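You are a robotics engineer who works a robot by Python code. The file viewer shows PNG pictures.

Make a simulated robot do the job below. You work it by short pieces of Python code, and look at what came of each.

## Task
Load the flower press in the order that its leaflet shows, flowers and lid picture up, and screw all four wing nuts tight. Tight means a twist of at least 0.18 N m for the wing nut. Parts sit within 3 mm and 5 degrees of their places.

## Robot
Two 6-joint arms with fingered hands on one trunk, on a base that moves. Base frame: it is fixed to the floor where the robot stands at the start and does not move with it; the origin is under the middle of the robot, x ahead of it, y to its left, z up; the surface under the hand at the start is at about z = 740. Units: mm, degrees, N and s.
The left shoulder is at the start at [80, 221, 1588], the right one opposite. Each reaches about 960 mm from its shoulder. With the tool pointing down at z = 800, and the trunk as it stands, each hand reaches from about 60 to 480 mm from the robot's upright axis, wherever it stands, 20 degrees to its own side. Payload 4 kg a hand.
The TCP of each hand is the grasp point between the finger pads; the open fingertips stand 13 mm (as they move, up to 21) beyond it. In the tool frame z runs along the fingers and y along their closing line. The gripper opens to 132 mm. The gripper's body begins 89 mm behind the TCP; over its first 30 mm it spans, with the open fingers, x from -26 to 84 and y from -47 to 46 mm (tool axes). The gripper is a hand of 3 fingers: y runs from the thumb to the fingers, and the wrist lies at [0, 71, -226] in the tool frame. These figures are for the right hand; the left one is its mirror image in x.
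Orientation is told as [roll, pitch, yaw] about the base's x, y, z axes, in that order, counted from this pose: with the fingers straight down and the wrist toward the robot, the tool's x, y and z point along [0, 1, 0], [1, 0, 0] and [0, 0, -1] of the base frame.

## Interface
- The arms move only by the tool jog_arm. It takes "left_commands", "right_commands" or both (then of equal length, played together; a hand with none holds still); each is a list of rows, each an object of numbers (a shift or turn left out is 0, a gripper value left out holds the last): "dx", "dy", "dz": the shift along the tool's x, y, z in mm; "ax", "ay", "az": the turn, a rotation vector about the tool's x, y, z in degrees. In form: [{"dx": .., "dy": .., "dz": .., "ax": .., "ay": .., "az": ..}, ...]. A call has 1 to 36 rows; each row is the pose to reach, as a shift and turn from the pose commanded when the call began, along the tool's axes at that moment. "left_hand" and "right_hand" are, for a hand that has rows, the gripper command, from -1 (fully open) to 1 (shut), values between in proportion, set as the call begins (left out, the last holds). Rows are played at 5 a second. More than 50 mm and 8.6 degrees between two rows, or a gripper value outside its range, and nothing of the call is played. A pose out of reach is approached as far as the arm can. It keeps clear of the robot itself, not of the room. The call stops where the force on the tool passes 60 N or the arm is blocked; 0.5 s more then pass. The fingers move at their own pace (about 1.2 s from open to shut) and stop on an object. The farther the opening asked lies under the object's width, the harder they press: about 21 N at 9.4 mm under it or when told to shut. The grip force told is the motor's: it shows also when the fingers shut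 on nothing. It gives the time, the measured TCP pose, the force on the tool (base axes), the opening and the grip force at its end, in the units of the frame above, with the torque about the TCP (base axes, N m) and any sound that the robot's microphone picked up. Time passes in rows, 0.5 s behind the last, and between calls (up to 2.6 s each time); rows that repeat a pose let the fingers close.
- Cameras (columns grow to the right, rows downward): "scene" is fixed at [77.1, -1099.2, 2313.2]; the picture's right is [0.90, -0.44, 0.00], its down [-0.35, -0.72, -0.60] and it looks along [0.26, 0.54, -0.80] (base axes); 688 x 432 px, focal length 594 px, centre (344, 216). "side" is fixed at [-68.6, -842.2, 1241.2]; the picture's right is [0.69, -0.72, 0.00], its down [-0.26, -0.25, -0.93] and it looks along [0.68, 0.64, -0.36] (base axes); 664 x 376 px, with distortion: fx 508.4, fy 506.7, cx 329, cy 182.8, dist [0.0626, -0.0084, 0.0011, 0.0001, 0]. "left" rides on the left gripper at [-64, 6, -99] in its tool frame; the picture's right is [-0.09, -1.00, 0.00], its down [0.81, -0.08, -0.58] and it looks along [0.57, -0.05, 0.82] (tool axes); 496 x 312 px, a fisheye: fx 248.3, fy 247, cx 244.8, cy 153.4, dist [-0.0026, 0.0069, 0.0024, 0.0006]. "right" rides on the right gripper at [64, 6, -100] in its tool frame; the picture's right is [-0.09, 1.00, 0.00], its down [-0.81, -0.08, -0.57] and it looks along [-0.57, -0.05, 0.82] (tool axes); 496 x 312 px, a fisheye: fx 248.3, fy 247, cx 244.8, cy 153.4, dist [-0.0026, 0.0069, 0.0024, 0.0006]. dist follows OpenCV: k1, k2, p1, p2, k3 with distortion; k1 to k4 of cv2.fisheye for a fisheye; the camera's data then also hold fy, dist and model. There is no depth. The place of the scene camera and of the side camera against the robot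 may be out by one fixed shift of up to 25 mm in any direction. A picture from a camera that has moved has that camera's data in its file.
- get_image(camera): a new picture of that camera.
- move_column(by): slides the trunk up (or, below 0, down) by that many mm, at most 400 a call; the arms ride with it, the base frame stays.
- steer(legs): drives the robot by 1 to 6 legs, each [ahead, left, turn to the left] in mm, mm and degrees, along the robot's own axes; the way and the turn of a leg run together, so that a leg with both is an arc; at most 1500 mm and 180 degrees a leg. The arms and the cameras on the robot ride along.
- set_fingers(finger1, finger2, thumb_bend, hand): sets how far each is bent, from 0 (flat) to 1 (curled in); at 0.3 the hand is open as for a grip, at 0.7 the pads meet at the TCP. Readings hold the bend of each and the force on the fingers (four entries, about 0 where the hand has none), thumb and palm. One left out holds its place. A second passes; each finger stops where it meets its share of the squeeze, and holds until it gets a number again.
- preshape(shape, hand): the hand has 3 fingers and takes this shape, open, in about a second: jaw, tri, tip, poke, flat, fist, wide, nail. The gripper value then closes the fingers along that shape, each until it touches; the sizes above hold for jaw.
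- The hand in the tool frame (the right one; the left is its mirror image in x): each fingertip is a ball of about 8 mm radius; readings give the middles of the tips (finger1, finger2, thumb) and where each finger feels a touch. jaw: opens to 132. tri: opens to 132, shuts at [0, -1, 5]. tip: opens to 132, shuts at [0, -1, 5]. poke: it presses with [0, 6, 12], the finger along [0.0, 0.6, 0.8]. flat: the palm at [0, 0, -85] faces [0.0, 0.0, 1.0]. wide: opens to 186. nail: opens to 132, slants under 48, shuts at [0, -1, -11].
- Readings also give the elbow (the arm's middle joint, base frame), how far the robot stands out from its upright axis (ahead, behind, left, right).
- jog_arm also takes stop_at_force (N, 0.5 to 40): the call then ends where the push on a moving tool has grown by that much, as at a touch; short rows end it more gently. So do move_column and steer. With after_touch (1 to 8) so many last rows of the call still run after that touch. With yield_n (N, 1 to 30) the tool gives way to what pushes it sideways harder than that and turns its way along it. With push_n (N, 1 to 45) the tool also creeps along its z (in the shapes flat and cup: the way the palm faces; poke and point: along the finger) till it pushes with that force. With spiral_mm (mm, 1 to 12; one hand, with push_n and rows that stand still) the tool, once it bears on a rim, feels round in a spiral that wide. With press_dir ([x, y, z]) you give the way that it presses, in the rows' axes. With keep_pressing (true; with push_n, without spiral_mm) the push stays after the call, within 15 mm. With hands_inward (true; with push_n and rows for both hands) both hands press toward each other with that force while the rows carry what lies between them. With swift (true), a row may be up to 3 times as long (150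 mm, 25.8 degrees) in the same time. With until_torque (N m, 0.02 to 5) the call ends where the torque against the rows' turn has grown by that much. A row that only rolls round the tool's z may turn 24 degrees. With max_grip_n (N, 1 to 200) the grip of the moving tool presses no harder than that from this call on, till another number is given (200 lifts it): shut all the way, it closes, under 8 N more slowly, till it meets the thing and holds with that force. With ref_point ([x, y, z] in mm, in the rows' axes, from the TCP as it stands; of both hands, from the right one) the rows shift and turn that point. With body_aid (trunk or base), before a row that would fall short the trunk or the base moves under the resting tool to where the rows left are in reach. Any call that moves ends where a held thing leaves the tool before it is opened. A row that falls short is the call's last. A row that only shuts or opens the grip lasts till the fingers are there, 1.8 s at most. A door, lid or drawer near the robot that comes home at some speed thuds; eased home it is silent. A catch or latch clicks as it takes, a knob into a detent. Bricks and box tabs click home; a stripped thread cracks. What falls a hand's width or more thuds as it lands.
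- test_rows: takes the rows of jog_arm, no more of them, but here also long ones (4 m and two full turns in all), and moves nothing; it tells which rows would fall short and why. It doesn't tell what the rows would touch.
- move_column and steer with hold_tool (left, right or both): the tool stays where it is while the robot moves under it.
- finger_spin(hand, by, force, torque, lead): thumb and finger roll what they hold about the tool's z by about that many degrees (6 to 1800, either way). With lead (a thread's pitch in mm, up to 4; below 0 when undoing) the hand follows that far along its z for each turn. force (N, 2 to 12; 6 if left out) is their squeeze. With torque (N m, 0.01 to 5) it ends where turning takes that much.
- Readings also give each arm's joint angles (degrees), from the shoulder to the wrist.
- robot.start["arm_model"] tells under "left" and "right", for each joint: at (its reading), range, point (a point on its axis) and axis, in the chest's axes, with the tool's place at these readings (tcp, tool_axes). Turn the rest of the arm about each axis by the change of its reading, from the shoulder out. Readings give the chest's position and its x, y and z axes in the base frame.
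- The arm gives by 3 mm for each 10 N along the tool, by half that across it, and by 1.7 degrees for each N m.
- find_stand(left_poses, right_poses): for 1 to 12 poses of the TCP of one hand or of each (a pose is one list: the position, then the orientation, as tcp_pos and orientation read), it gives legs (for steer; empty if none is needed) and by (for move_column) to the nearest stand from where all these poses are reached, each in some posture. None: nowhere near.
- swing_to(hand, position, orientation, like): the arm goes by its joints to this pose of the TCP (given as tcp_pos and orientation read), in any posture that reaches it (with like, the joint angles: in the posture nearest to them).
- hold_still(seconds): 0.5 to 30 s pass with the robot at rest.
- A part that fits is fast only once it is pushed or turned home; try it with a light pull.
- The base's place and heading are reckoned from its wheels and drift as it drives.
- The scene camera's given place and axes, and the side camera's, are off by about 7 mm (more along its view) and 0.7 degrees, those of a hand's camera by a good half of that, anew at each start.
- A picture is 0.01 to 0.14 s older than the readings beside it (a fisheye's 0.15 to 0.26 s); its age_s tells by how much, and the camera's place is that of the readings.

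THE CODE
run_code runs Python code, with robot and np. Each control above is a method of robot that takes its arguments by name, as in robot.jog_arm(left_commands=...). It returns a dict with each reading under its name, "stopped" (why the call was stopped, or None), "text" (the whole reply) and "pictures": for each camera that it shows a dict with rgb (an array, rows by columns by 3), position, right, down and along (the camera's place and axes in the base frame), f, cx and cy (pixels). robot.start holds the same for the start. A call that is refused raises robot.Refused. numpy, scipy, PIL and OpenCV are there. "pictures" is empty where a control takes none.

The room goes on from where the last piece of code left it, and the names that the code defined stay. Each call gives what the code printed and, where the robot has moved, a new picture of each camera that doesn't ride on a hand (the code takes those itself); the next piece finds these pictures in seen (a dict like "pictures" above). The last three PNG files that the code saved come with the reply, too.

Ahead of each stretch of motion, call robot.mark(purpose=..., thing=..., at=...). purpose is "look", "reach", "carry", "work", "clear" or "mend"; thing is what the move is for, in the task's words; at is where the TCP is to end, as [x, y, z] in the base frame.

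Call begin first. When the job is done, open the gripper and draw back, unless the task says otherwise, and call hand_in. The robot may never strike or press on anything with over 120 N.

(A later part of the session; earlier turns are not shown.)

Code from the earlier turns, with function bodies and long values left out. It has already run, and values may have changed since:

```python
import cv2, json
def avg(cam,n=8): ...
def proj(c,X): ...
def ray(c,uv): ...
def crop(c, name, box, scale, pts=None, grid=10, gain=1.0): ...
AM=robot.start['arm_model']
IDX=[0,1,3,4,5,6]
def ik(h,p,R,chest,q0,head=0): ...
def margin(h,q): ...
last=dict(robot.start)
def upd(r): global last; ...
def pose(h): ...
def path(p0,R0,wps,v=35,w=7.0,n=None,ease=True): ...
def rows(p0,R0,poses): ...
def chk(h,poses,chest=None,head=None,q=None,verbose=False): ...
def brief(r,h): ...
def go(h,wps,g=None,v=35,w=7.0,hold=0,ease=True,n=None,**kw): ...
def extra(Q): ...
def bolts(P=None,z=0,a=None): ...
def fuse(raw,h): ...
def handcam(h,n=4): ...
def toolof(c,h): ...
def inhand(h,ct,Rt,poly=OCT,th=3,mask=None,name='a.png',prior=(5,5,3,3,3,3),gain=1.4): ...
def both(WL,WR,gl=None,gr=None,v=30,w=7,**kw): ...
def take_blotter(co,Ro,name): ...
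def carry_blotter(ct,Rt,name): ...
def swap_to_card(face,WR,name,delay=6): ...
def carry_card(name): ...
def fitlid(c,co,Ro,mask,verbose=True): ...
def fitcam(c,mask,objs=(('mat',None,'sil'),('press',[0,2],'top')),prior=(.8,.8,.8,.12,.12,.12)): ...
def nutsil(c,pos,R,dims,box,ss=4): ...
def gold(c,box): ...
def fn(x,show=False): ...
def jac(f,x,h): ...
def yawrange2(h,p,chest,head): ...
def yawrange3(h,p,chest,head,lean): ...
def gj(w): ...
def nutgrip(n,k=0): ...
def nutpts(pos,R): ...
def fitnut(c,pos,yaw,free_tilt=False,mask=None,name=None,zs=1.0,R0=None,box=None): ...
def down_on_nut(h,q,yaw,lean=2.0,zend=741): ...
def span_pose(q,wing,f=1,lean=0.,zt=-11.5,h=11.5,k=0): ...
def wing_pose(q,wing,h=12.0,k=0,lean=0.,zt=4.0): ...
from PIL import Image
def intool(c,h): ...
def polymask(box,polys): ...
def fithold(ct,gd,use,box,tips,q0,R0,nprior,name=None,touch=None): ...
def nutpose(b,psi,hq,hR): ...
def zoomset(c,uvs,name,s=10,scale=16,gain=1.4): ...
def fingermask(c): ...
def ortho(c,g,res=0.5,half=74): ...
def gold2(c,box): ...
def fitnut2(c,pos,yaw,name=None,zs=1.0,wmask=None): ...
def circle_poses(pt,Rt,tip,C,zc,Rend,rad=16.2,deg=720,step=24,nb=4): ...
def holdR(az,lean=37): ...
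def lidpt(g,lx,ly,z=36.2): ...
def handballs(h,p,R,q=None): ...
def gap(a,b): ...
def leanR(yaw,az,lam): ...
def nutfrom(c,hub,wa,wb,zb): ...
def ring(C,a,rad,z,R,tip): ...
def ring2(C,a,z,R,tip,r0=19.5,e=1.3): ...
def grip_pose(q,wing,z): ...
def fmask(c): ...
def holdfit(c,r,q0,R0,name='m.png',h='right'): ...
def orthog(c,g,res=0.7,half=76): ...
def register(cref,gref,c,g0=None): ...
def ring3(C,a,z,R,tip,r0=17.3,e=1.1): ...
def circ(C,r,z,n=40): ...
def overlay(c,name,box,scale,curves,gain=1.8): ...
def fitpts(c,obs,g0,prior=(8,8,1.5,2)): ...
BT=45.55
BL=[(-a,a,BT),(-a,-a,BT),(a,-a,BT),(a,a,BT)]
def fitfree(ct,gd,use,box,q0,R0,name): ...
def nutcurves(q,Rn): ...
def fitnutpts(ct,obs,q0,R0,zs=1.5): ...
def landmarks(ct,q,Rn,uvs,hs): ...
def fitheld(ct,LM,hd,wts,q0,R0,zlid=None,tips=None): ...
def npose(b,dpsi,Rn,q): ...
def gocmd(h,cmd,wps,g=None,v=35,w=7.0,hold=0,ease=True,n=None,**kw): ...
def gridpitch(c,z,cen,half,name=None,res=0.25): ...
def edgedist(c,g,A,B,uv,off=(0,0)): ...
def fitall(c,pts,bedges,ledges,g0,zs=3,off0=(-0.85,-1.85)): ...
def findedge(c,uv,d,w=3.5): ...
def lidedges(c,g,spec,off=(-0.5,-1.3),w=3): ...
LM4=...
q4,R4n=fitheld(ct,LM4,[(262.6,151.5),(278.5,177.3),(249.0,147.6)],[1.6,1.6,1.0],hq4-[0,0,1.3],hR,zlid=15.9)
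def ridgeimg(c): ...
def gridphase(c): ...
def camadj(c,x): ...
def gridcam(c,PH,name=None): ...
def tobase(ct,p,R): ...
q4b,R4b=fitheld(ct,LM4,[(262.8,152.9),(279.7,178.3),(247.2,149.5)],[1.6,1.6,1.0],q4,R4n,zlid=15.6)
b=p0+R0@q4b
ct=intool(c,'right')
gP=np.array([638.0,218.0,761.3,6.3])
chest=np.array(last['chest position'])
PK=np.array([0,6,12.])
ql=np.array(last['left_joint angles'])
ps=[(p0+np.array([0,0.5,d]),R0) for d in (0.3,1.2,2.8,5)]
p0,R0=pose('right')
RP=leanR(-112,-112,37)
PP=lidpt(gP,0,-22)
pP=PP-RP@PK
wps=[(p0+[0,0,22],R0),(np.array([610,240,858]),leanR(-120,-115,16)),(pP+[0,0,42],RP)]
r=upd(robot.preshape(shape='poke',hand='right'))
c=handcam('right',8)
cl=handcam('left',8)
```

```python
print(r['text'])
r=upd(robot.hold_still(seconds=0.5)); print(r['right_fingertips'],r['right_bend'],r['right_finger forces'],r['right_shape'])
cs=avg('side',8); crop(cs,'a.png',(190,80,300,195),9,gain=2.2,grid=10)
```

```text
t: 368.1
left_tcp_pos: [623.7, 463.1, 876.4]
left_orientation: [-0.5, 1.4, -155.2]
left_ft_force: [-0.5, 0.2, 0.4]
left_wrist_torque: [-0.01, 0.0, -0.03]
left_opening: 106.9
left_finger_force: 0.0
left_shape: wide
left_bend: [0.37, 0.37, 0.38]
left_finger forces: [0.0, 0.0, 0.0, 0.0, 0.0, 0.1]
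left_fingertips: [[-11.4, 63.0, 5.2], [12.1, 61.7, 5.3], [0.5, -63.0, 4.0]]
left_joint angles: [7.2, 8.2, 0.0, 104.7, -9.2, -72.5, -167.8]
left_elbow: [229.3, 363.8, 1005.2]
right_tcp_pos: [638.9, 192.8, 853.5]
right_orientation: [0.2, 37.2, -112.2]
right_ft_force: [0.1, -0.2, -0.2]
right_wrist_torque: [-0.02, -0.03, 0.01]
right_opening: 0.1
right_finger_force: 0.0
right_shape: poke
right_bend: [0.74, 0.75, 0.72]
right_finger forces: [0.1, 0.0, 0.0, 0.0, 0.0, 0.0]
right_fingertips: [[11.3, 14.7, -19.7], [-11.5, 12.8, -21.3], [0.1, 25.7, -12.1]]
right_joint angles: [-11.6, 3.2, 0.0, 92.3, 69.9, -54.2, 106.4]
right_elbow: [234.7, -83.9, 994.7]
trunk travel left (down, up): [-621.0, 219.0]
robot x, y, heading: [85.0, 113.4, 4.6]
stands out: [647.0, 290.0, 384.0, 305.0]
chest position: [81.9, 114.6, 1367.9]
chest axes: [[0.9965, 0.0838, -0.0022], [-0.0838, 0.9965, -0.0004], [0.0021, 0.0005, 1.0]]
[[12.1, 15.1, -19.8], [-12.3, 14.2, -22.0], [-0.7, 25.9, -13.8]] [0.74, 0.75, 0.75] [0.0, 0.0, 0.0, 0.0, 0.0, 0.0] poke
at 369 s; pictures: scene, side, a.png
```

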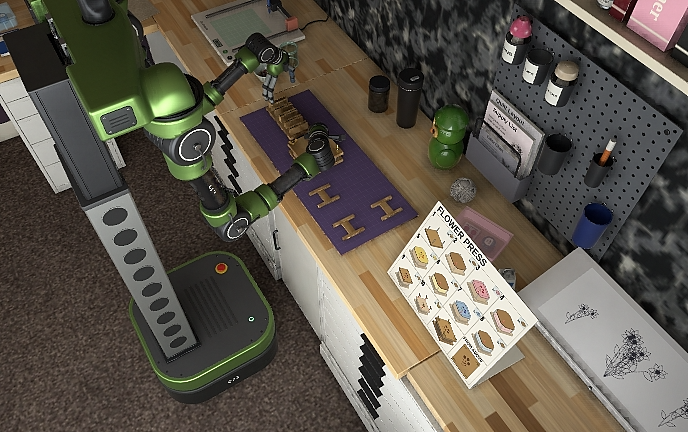

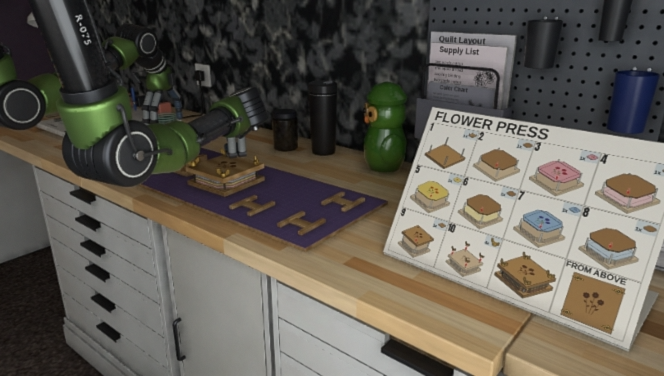

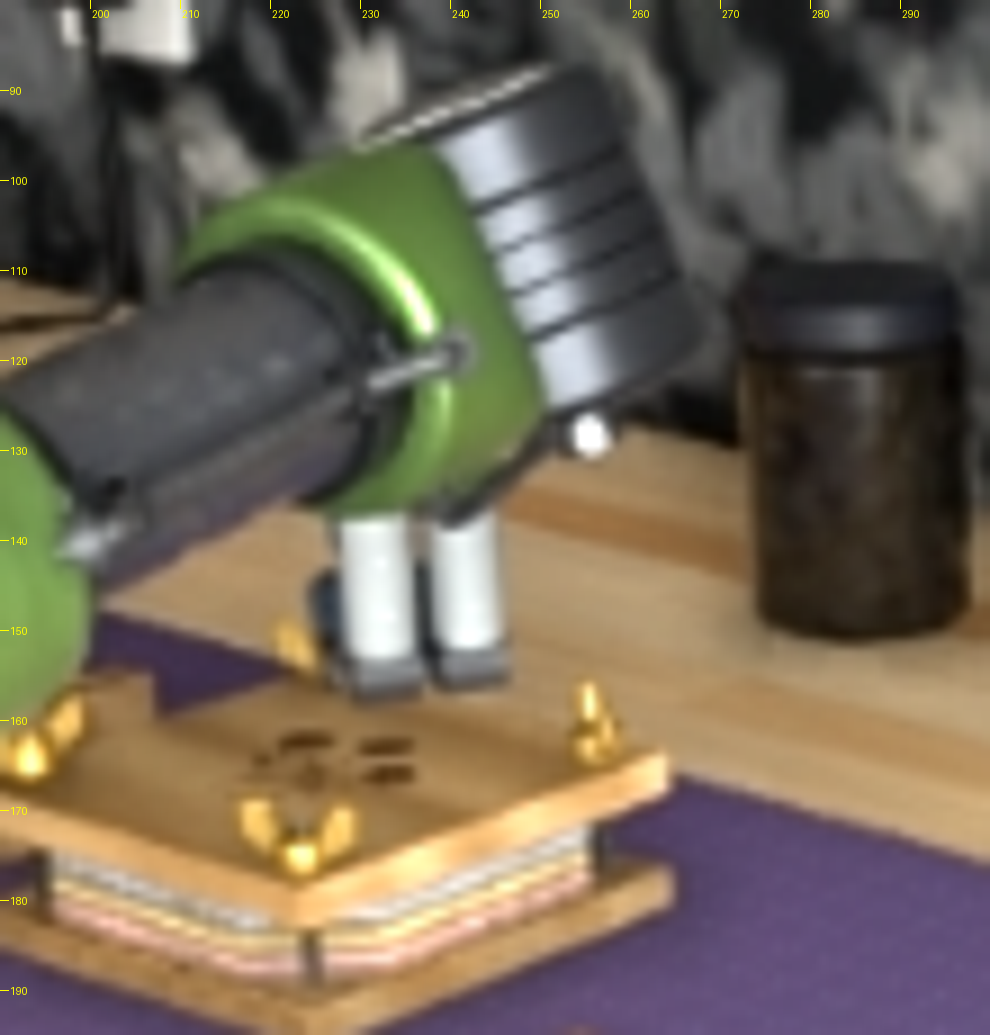

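```python
r=upd(robot.hold_still(seconds=1.0)); print(r['right_fingertips'],r['right_bend'],r['right_finger forces'],r['right_shape'])
c=handcam('right',4)
crop(c,'a.png',(150,100,450,312),4,gain=2.4,grid=20)
ct=intool(c,'right'); print(proj(ct,r['right_fingertips']),proj(ct,[[0,6,12],[0,1.2,5.6]]))
cl=handcam('left',8)
Image.fromarray(cv2.resize(np.clip(np.asarray(cl['rgb'],float)*1.5,0,255).astype(np.uint8),None,fx=2.5,fy=2.5,interpolation=cv2.INTER_CUBIC)).save('b.png')
```

```text
[[12.1, 15.1, -19.8], [-12.3, 14.2, -22.0], [-0.7, 25.9, -13.8]] [0.74, 0.75, 0.75] [0.0, 0.0, 0.0, 0.0, 0.1, 0.0] poke
[[283.85 151.59]
 [282.14 197.86]
 [305.39 165.27]] [[259.44 137.8 ]
 [250.77 144.92]]
at 370 s; pictures: scene, side, a.png, b.png
```

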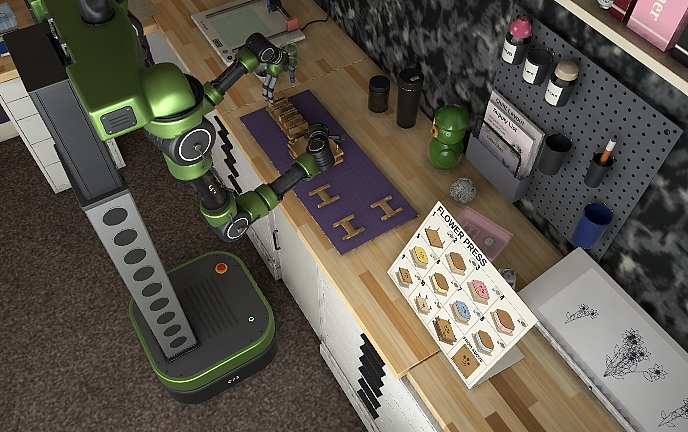

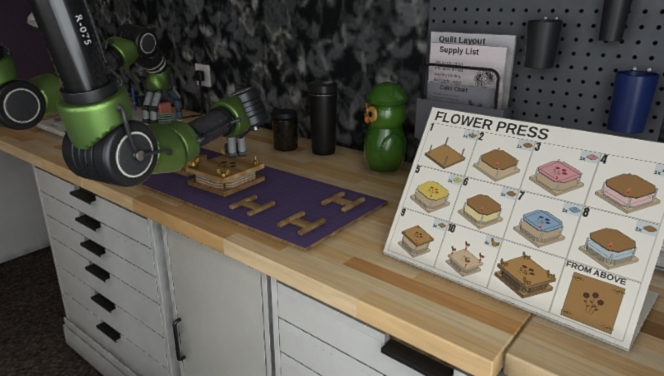

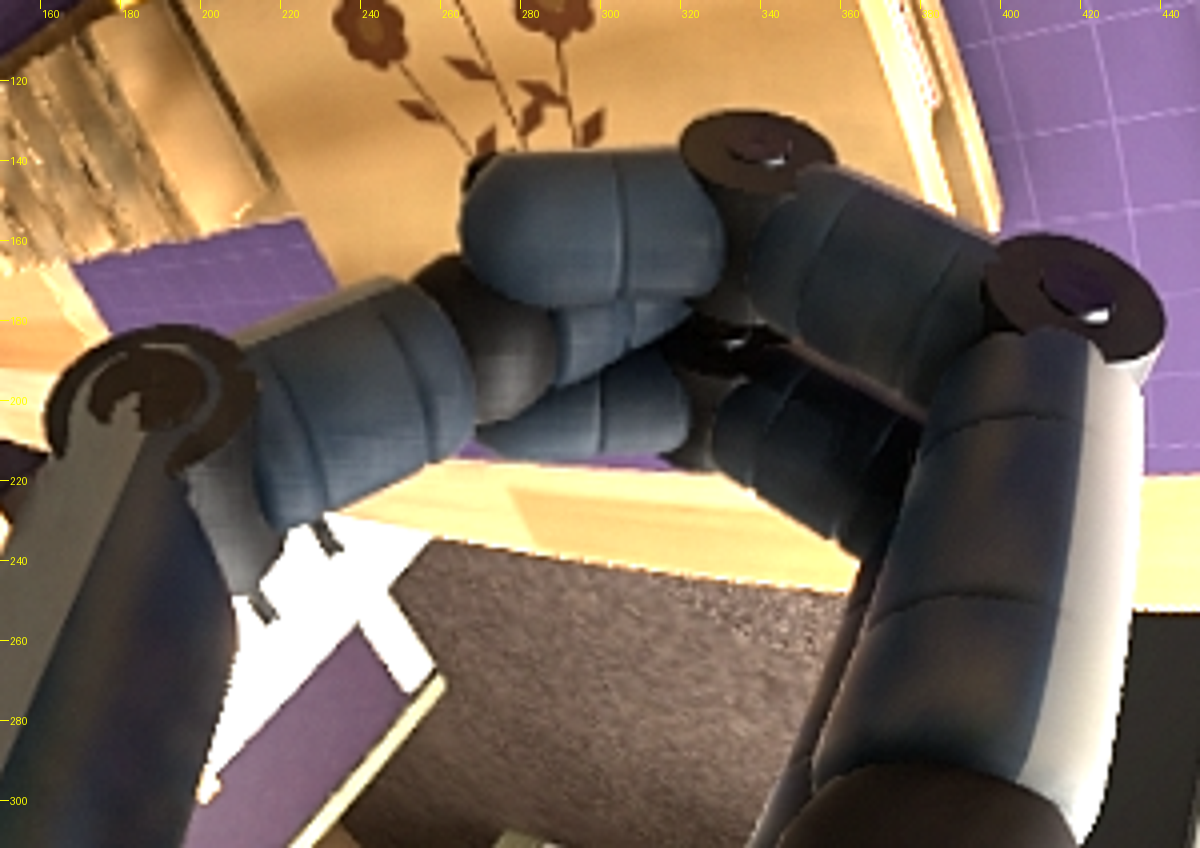

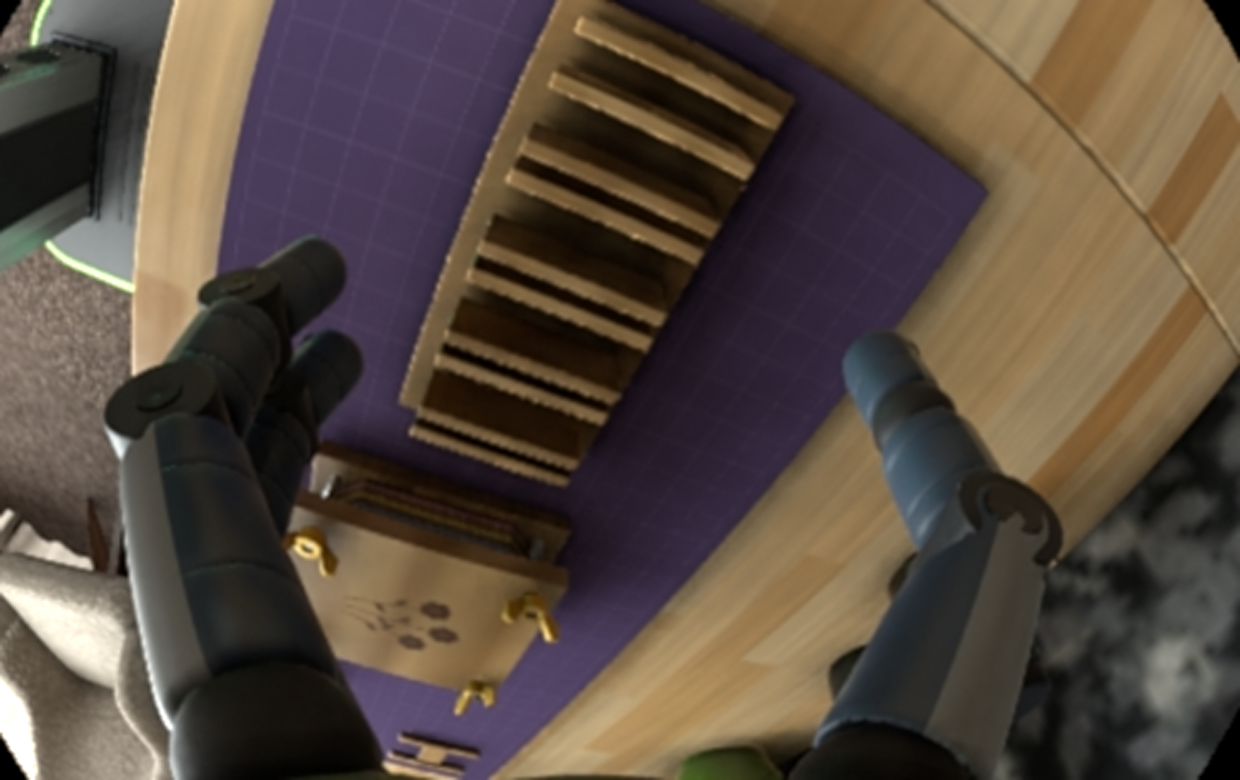

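```python
p0,R0=pose('right')
r=go('right',[(p0+[0,0,-20],R0)],g=-1,v=6)
print(r['right_fingertips'],r['right_bend'],r['right_finger forces'],r['right_shape'])
c=handcam('right',4)
crop(c,'a.png',(150,60,450,312),4,gain=2.0,grid=20)
```

```text
right t 371.1 stop None pos [639.2, 193.1, 834.8] ori [0.2, 37.2, -112.2] F [-0.4, -0.8, -0.3] T [0.04, -0.02, 0.0] open 0.1 grip 0.1 ff [0.0, 0.0, 0.1, 0.1, 0.0, 0.0] q [-11.5, 3.4, 0.0, 88.8, 72.3, -53.2, 102.4]
[[12.1, 15.1, -19.8], [-12.3, 14.2, -22.0], [-0.7, 25.9, -13.8]] [0.74, 0.75, 0.75] [0.0, 0.0, 0.1, 0.1, 0.0, 0.0] poke
at 371 s; pictures: scene, side, a.png
```

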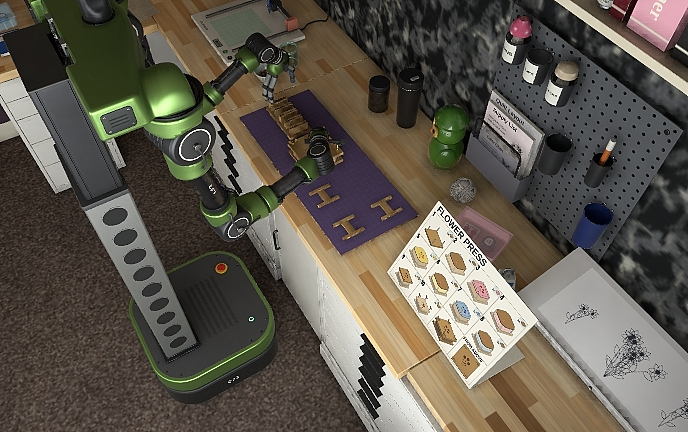

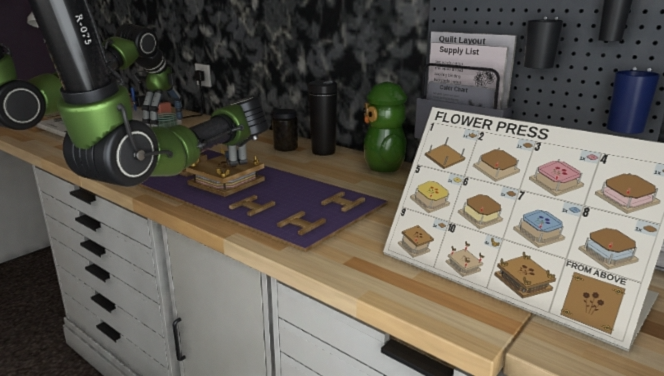

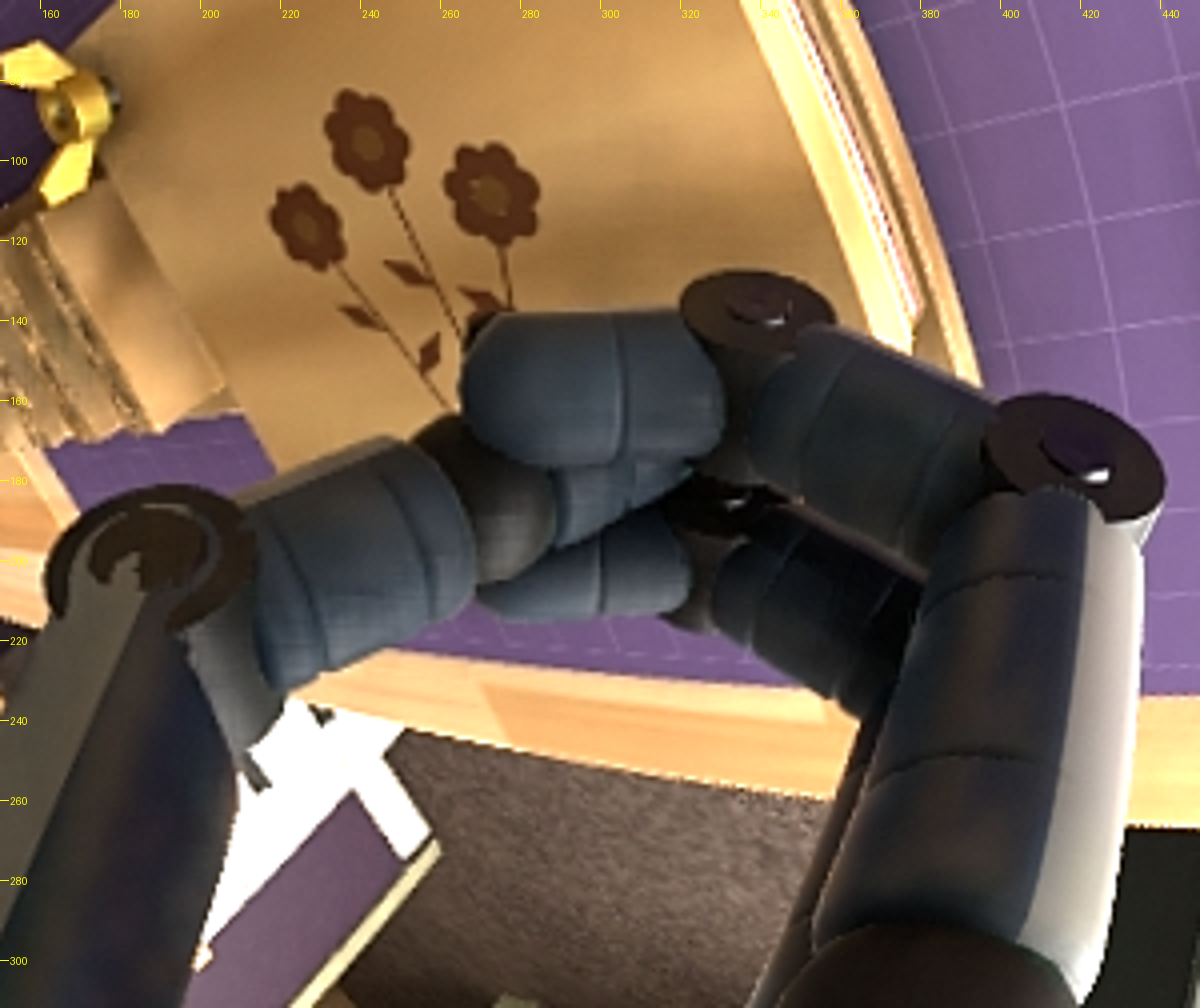

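```python
ct=intool(c,'right')
def onx(c,uv,x):
    d=ray(c,uv); t=(x-c['position'][0])/d[:,0]; return c['position']+d*t[:,None]
for nm,uv,x in [('F1 distal joint cap',(340,137),21.5),('F1 middle joint cap',(419,177),22),('F2 distal cap',(333,186),-2.5),('thumb middle cap',(188,198),10),('thumb distal',(277,185),5)]:
    X=onx(ct,uv,x)[0]; print(nm,X.round(1),'down',round(0.6*X[1]+0.8*X[2],1),'out',round(0.8*X[1]-0.6*X[2],1))
print(onx(ct,[(320,137),(360,142),(397,170),(441,182)],21.5).round(1))
```

```text
F1 distal joint cap [ 21.5  35.7 -26.4] down 0.3 out 44.4
F1 middle joint cap [ 22.   55.  -53.3] down -9.7 out 76.0
F2 distal cap [ -2.5  35.6 -27.3] down -0.5 out 44.9
thumb middle cap [ 10.  -21.1 -41. ] down -45.5 out 7.7
thumb distal [  5.   11.  -31.7] down -18.8 out 27.8
[[ 21.5  28.  -25.5]
 [ 21.5  42.3 -30.7]
 [ 21.5  49.1 -48.2]
 [ 21.5  62.8 -56.6]]
at 371 s; pictures: none, as the robot has not moved
```

```python
PK=np.array([-0.5,30.7,-7.4]); RP=leanR(-104,-104,37); pP=lidpt(gP,0,-38)-RP@PK
robot.mark(purpose='work',thing='hold the lid and press still',at=[round(v) for v in pP])
r=go('right',[(pP+[0,0,5],RP)],v=8,w=4)
p0,R0=pose('right')
r=upd(robot.jog_arm(right_commands=rows(p0,R0,[(p0+[0,0,-d],R0) for d in (2,4,6,8,10)]),stop_at_force=4)); brief(r,'right')
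r=upd(robot.jog_arm(right_commands=[{}]*6,push_n=25,press_dir=[float(v) for v in R0.T@np.array([0,0,-1.])],keep_pressing=True)); brief(r,'right')
print(r['right_fingertips'],r.get('right_touch'))
cl=handcam('left',8)
crop(cl,'c.png',(100,185,240,300),8,gain=1.6,grid=10)
```

```text
right t 372.8 stop None pos [649.1, 208.1, 815.0] ori [-0.1, 37.0, -104.3] F [-0.6, 0.9, 0.5] T [0.01, 0.0, 0.0] open 0.1 grip 0.0 ff [0.1, 0.0, 0.0, 0.0, 0.0, 0.0] q [-11.1, 9.6, 0.0, 77.8, 76.6, -60.2, 94.5]
right t 374.1 stop stopped in row 4 (right hand): the force on the tool changed by as much as was asked; the commanded pose now lies on the row's line, as far along as the tool got pos [648.6, 207.7, 812.1] ori [-0.1, 37.0, -104.2] F [-0.5, 0.7, 0.9] T [-0.03, 0.01, 0.02] open 0.1 grip 0.0 ff [0.1, 0.1, 0.1, 0.1, 0.1, 0.0] q [-11.0, 9.7, 0.0, 77.5, 76.6, -60.2, 94.3]
right t 375.9 stop None pos [649.2, 208.9, 809.1] ori [0.2, 36.3, -103.7] F [-3.8, -0.1, 23.7] T [-0.62, 0.27, -0.09] open 0.1 grip 0.1 ff [0.1, 0.0, 0.0, 0.1, 63.7, 0.1] q [-11.2, 10.3, 0.0, 76.4, 76.1, -60.2, 94.0]
[[11.5, 13.8, -21.1], [-11.8, 12.8, -23.1], [-0.4, 25.0, -14.8]] [None, None, [-0.1, 20.9, -13.9]]
at 376 s; pictures: scene, side, c.png
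```

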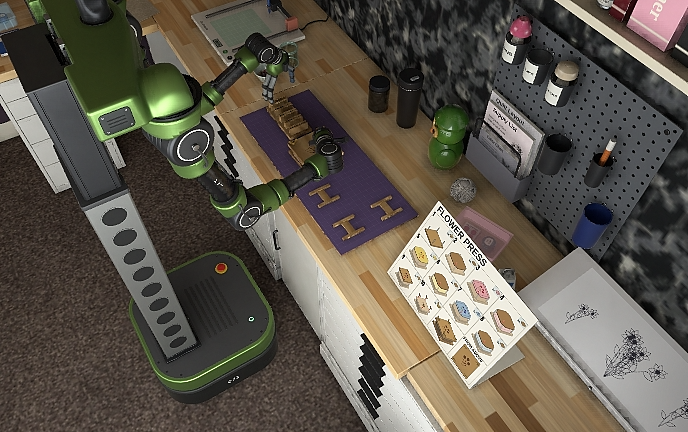

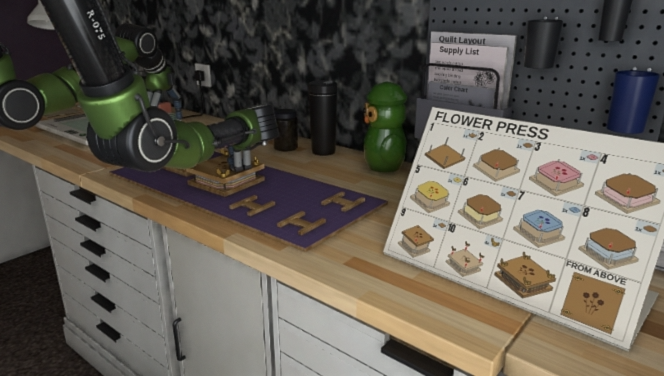

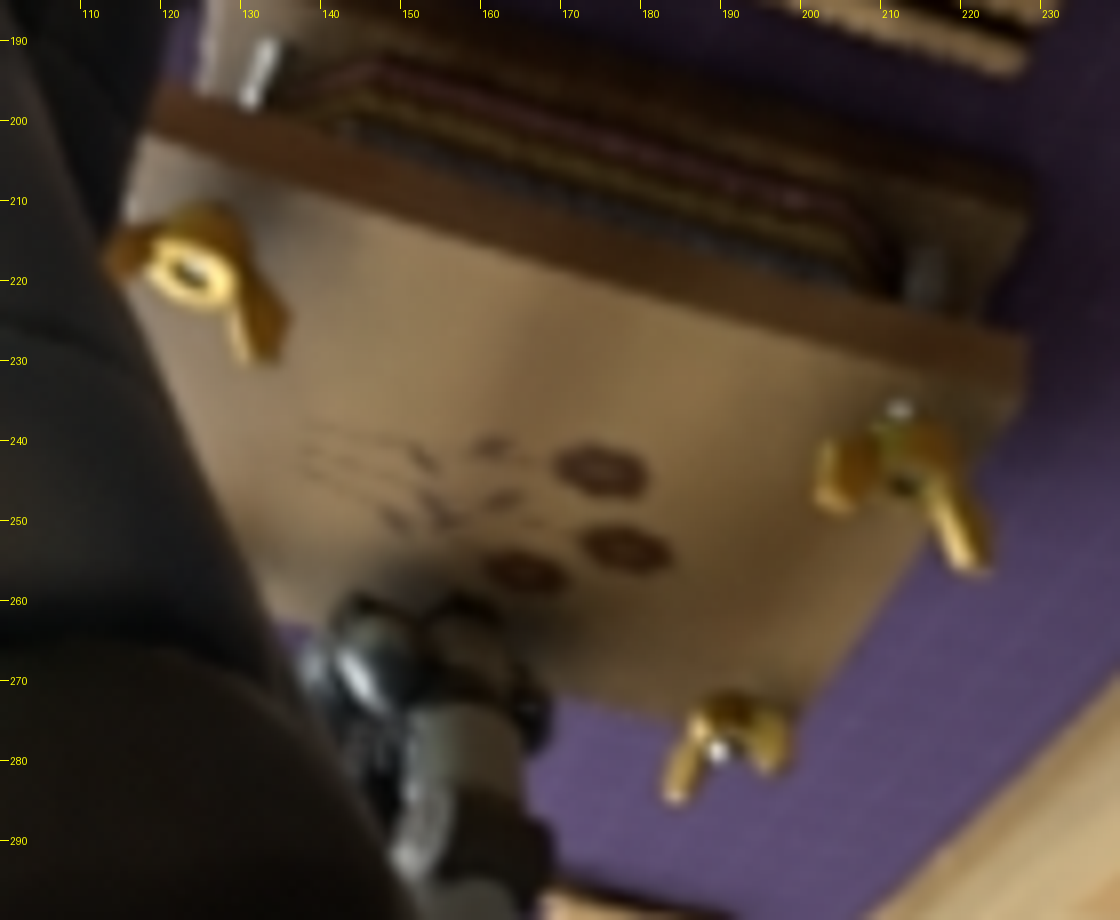

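```python
def balls(h,p,R,mode):
    s=1 if h=='right' else -1; L=[]
    for x in(-3,30,62):
        for y in(-25,25): L.append((s*x,y,-104,25))
    for z in(-140,-170,-200): L.append((0,(-z-140)*0.4,z,48))
    L+= [(0,71,-226,62),(s*64,6,-125,28)]
    def chain(P,r=11):
        P=np.array(P,float)
        for a,b in zip(P[:-1],P[1:]):
            for t in np.linspace(0,1,4): L.append((*(a+(b-a)*t),r))
    if mode=='poke':
        chain([(0,-33,-92),(0,-21,-41),(0,8,-29),(0,26,-14)])
        for x in(-12,12): chain([(x,33,-98),(x,55,-52),(x,36,-26),(x,14,-21)])
    else:
        w=mode/2
        chain([(0,-33,-92),(0,-(50+w*0.45),-42),(0,-(26+w*0.78),-16),(0,-(9+w),5)])
        for x in(-12,12): chain([(x,33,-92),(x,50+w*0.45,-42),(x,26+w*0.78,-16),(x,8+w,5)])
    L=np.array(L,float); return p+L[:,:3]@R.T,L[:,3]
HR=balls('right',*pose('right'),'poke')
BB=bolts(gP,z=BT); TIP=np.array([0.3,-63,4.0])
def nutballs(i): return (np.array([np.r_[BB[i,:2],801]+[11*np.cos(t),11*np.sin(t),11] for t in np.arange(12)*np.pi/6]),np.full(12,6.0))
ql=np.array(last['left_joint angles'])
for i in (3,0):
    for yaw in (-176,-168,-158,-145):
        for lam in (8,13):
            R_=leanR(yaw,yaw+180,lam); ps=[ring3(BB[i],a,809.5,R_,TIP,17.8,1.2) for a in range(0,360,45)]
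            g1=min(gap(balls('left',*p_,108),HR) for p_ in ps); g2=min(gap(balls('left',*p_,108),nutballs(j)) for p_ in ps for j in range(4) if j!=i)
            m=min(margin('left',ik('left',*p_,chest,ql,4.6)[0]) for p_ in ps)
            print('B%d'%i,yaw,lam,'hand gap',round(g1),'nut gap',round(g2),'margin',round(m))
```

```text
B3 -176 8 hand gap 33 nut gap -3 margin 2
B3 -176 13 hand gap 37 nut gap 8 margin 2
B3 -168 8 hand gap 28 nut gap -3 margin 12
B3 -168 13 hand gap 33 nut gap 8 margin 11
B3 -158 8 hand gap 18 nut gap -3 margin 24
B3 -158 13 hand gap 20 nut gap 8 margin 22
B3 -145 8 hand gap -1 nut gap 4 margin 33
B3 -145 13 hand gap -2 nut gap 13 margin 30
B0 -176 8 hand gap 48 nut gap 62 margin 6
B0 -176 13 hand gap 46 nut gap 59 margin 5
B0 -168 8 hand gap 50 nut gap 62 margin 16
B0 -168 13 hand gap 49 nut gap 59 margin 14
B0 -158 8 hand gap 47 nut gap 62 margin 28
B0 -158 13 hand gap 46 nut gap 59 margin 25
B0 -145 8 hand gap 38 nut gap 63 margin 26
B0 -145 13 hand gap 39 nut gap 61 margin 23
at 376 s; pictures: none, as the robot has not moved
```

```python
RC3=leanR(-166,14,12)
st3=ring3(BB[3],35,813.0,RC3,TIP,19.5,1.2)
robot.mark(purpose='reach',thing='far left wing nut',at=[round(v) for v in st3[0]])
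p0,R0=pose('left')
wps=[(np.array([645,350,868]),leanR(-162,14,8)),(st3[0]+[0,0,22],RC3)]
ps=path(p0,R0,wps,v=30); chk('left',ps); print(min(gap(balls('left',*p_,108),HR) for p_ in ps))
r=go('left',wps,v=30,hold=1); print(r['right_ft_force'])
c=handcam('left',8)
Image.fromarray(cv2.resize(np.clip(np.asarray(c['rgb'],float)*1.5,0,255).astype(np.uint8),None,fx=2.5,fy=2.5,interpolation=cv2.INTER_CUBIC)).save('b.png')
u=proj(c,[BB[3]])[0].astype(int); crop(c,'a.png',(u[0]-40,u[1]-35,u[0]+40,u[1]+35),12,gain=1.5,grid=5,pts=proj(c,[BB[3]]))
```

```text
left 9 rows; margin 4.8 err 0.0 max step 2.9 end [ -13.   18.   89.  -10.  -81. -159.]
55.33152740444467
left t 379.6 stop None pos [644.5, 275.4, 853.0] ori [0.2, -11.8, -166.0] F [0.2, 0.3, 0.1] T [-0.01, 0.02, -0.02] open 106.9 grip 0.1 ff [0.0, 0.0, 0.1, 0.0, 0.0, 0.0] q [-13.1, 17.6, 0.0, 89.7, -10.3, -81.1, -158.4]
[-5.6, 1.0, 24.2]
at 380 s; pictures: scene, side, b.png, a.png
```

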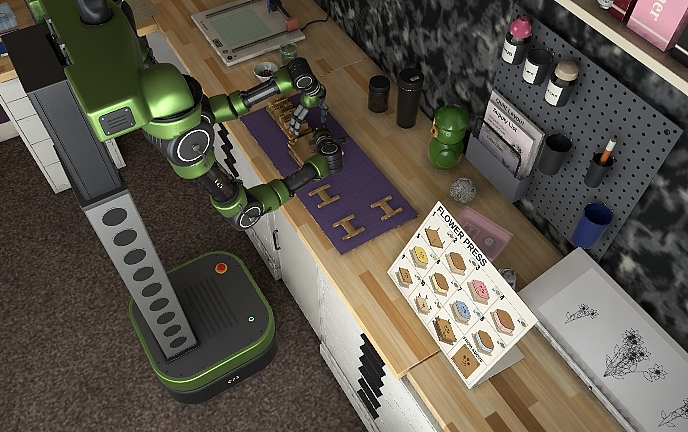

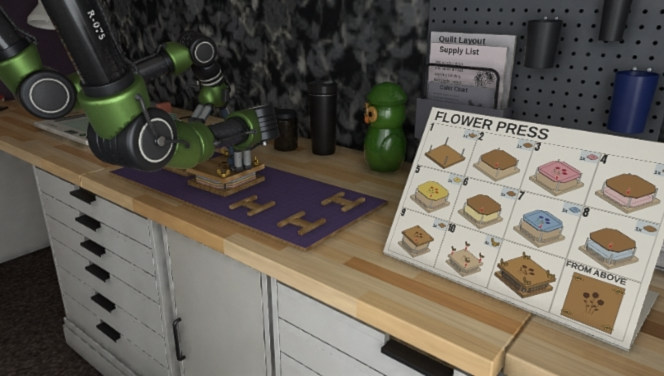

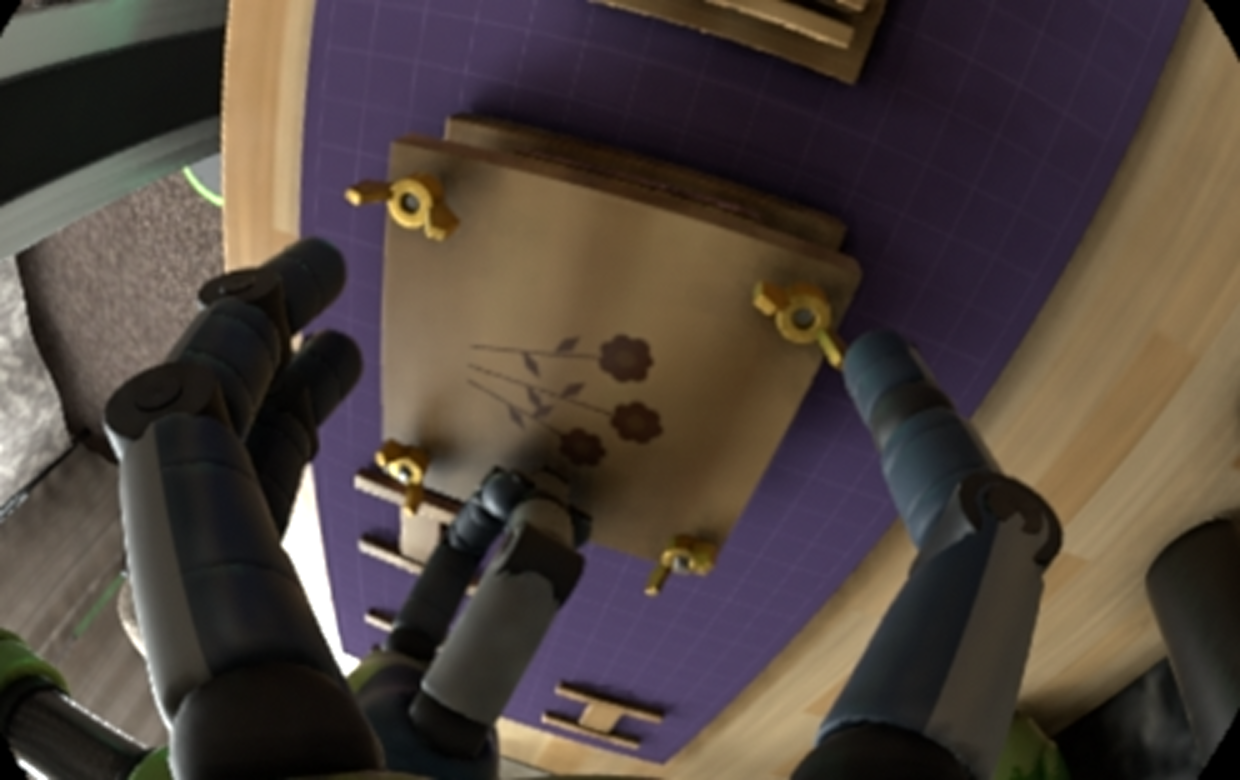

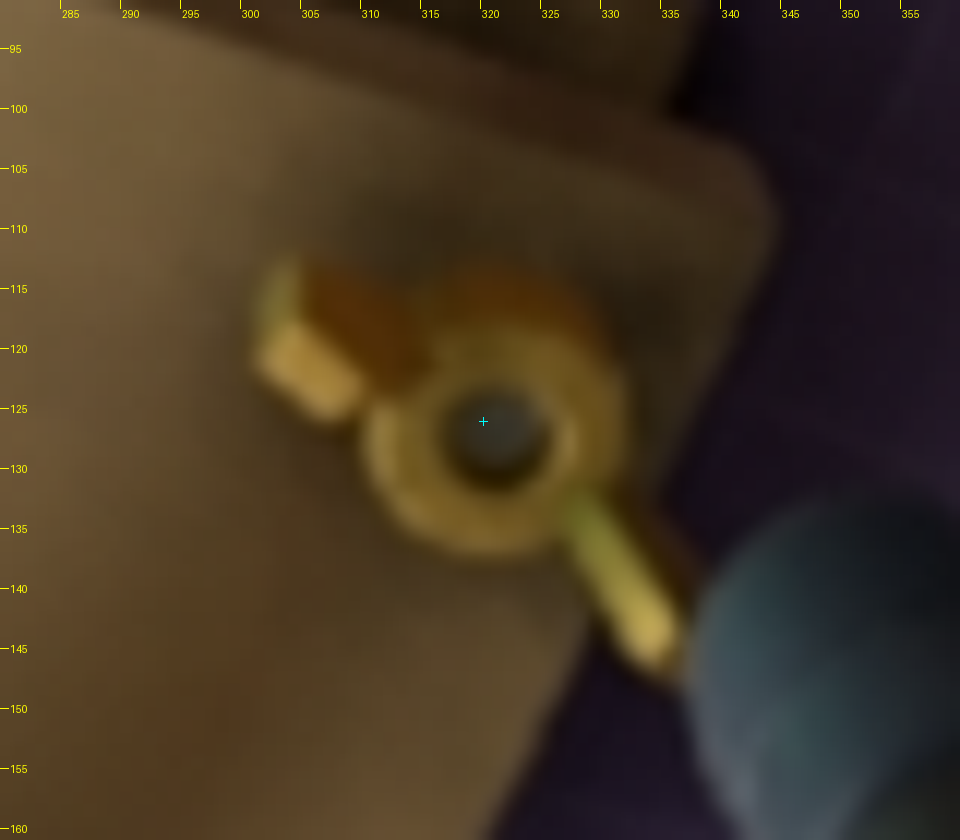

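```python
c=handcam('left',12)
zoomset(c,[(164,81),(162,189),(273,225)],'a.png',s=26,scale=8,gain=1.4)
print(gridpitch(c,750,(740,270),70))
```

```text
[(np.float64(4.75), np.float64(19.919999999999895)), (np.float64(95.0), np.float64(20.019999999999893))]
at 380 s; pictures: tmp.png, a.png
```

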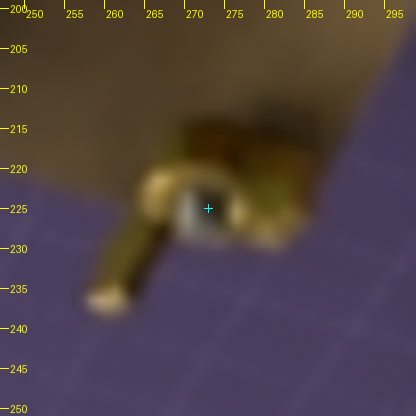

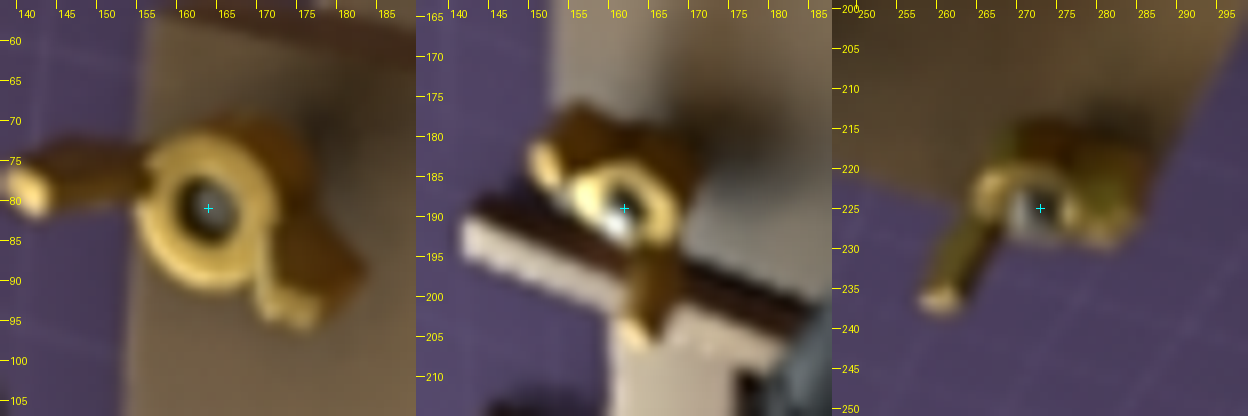

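```python
gL=fitpts(c,[(BL[0],(164.7,80.8)),((-56.71,-56.71,43.25),(161.8,188.3)),((56.71,-56.71,43.25),(273,224.3)),(BL[3],(321.2,126.6))],gP,prior=(8,8,3,2))
BLf=bolts(gL,z=BT); print(BLf.round(1)); pt,Rt=toolof(c,'left'); print(pt,st3[0]+[0,0,22])
zb=gL[2]+39.5
nutfrom(c,(321.3,127.8),(333.8,143.7),(305.7,122.3),zb); nutfrom(c,(163.8,81.3),(174.3,93.6),(141.5,79),zb)
nutfrom(c,(161.8,188.3),(163.5,204.3),(152,183.5),zb-3.3); nutfrom(c,(273,224.3),(280.5,228),(260.5,236.5),zb-3.3)
ct=intool(c,'left'); overlay(ct,'a.png',(320,115,390,185),12,[(np.array([TIP+8*v for v in [np.cos(t)*ct['right']+np.sin(t)*ct['down'] for t in np.arange(40)*np.pi/20]]),(0,255,255))],gain=2.2)
```

```text
press [639.06 217.48 760.14   6.56] [ 0.4 -0.4  0.1  0.5 -0.4  0.7 -0.2 -0.4]
[[576.2 267.3 805.7]
 [589.2 154.7 805.7]
 [701.9 167.6 805.7]
 [688.9 280.3 805.7]]
[645.15 275.41 853.22] [644.2  276.76 852.01]
hub [689.56 279.54 806.24] wings mid [688.17 279.4  814.84] span 24.6 az -12.9
hub [575.58 266.59 806.24] wings mid [575.34 265.81 814.84] span 27.3 az -3.4
hub [588.84 154.78 802.94] wings mid [588.73 154.38 811.54] span 27.0 az -56.8
hub [701.94 168.26 802.94] wings mid [701.4  165.64 811.54] span 24.8 az 64.1
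at 380 s; pictures: a.png
```

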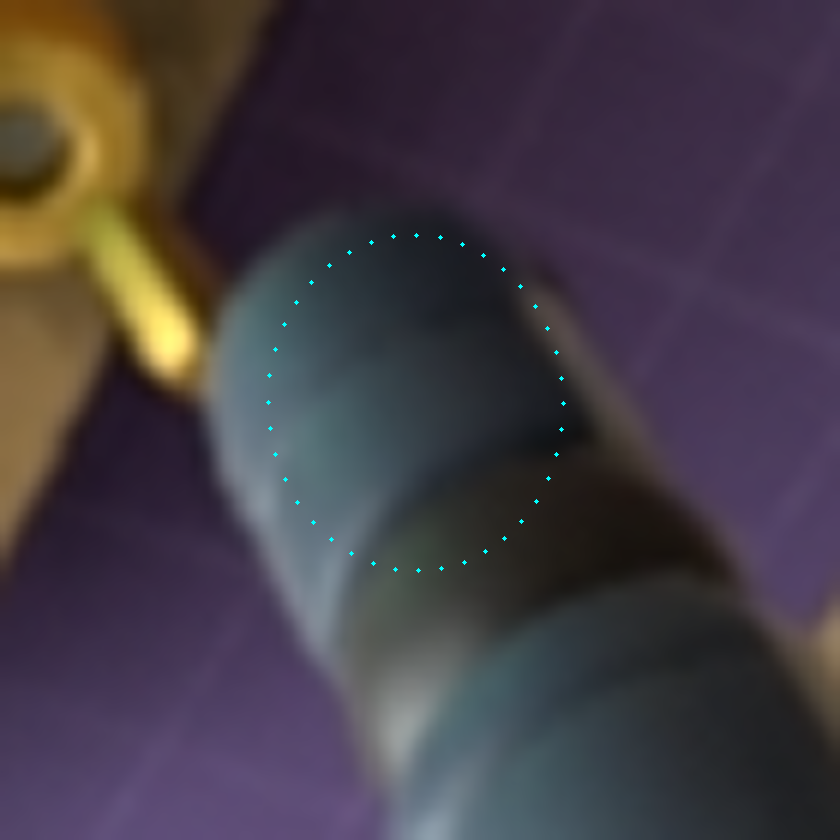

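```python
C3=np.array([689.0,280.0]); zt=gL[2]+52.2
robot.mark(purpose='work',thing='run the far left wing nut down',at=[round(v) for v in ring3(C3,-90,zt,RC3,TIP)[0]])
ps=[ring3(C3,38,zt+14,RC3,TIP,19.5,1.2),ring3(C3,38,zt+6,RC3,TIP,19.5,1.2),ring3(C3,36,zt+1,RC3,TIP,19,1.2),ring3(C3,24,zt,RC3,TIP,18.2,1.2)]
A=24-np.cumsum([18]+[23]*31)
ps+=[ring3(C3,a,zt-1.0*(24-a)/360,RC3,TIP,17.8,1.2) for a in A]
r=upd(robot.jog_arm(left_commands=rows(pt,RC3,ps),stop_at_force=7)); brief(r,'left'); print(r['right_ft_force'],r['left_fingertips'],r.get('left_touch'),A[-1],ps[-1][0])
cmdL=ps[-1]
c=handcam('left',8)
u=proj(c,[BLf[3]])[0].astype(int); crop(c,'a.png',(u[0]-50,u[1]-45,u[0]+50,u[1]+45),10,gain=1.8,grid=5,pts=proj(c,[BLf[3]]))
```

```text
left t 390.5 stop None pos [646.5, 272.9, 826.3] ori [0.2, -11.9, -165.8] F [0.0, 1.6, -0.3] T [0.06, 0.05, 0.12] open 107.0 grip 0.1 ff [0.0, 0.1, 0.1, 0.0, 2.0, 0.0] q [-13.6, 17.2, 0.0, 85.8, -10.8, -77.0, -156.9]
[-3.0, 0.1, 24.2] [[-11.4, 63.0, 5.2], [12.1, 61.7, 5.3], [0.1, -65.3, 2.8]] [None, None, [7.1, -61.2, 3.2]] -707 [646.12 269.32 827.33]
at 390 s; pictures: scene, side, a.png
```

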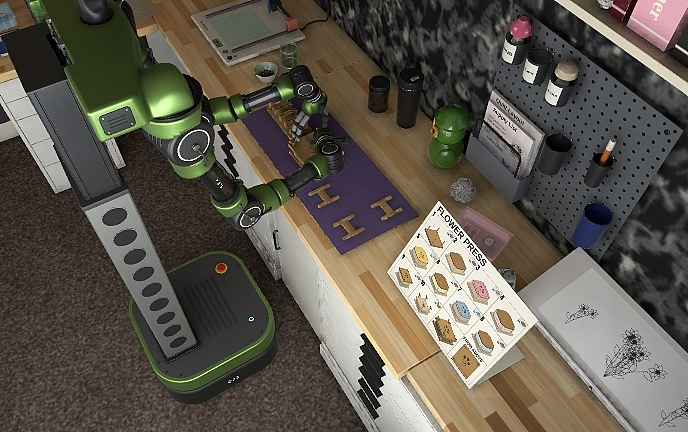

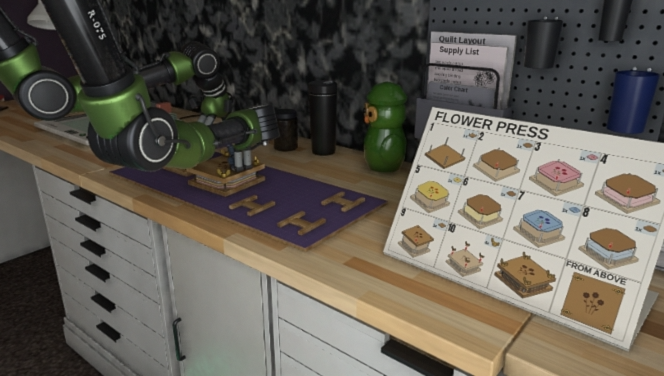

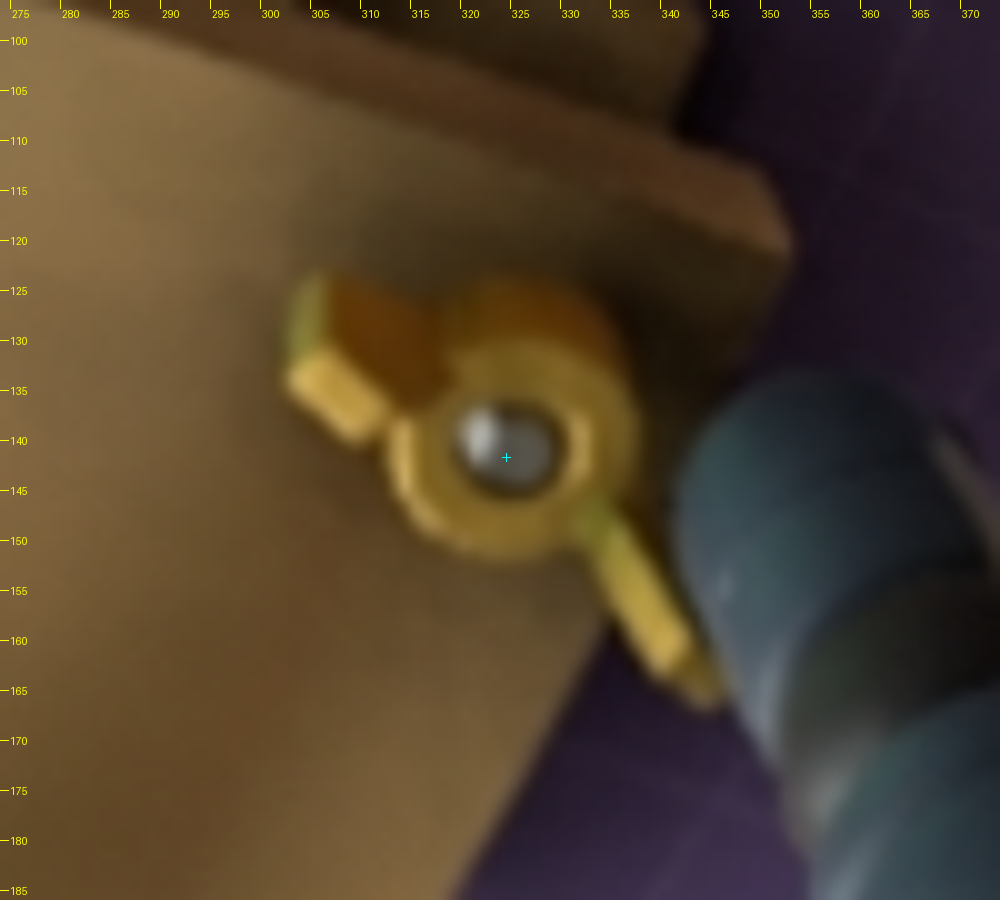

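```python
a0=A[-1]; A=a0-np.cumsum([15]+[23]*19)
zf=lambda a: max(zt-1.0*(24-a)/360,zt-3.2)
ps=[ring3(C3,a,zf(a),RC3,TIP,17.5,1.2) for a in A]
r=upd(robot.jog_arm(left_commands=rows(*cmdL,ps),stop_at_force=7)); brief(r,'left'); print(r['right_ft_force'],r['left_fingertips'],r.get('left_touch'),A[-1],ps[-1][0])
cmdL=ps[-1]
c=handcam('left',8)
u=proj(c,[BLf[3]])[0].astype(int); crop(c,'a.png',(u[0]-50,u[1]-45,u[0]+50,u[1]+45),10,gain=1.8,grid=5,pts=proj(c,[BLf[3]]))
```

```text
left t 396.7 stop None pos [634.1, 250.7, 825.1] ori [0.2, -11.8, -166.0] F [2.5, 0.4, 0.1] T [0.01, -0.06, 0.01] open 108.0 grip 0.1 ff [0.0, 0.0, 0.1, 0.1, 2.1, 0.1] q [-16.3, 15.8, 0.0, 87.7, -11.9, -77.9, -154.5]
[-1.9, 1.0, 23.8] [[-11.4, 63.0, 5.2], [12.1, 61.7, 5.3], [0.7, -64.0, 4.5]] [None, None, [-4.4, -57.2, 4.5]] -1159 [633.26 248.51 826.16]
at 397 s; pictures: scene, side, a.png
```

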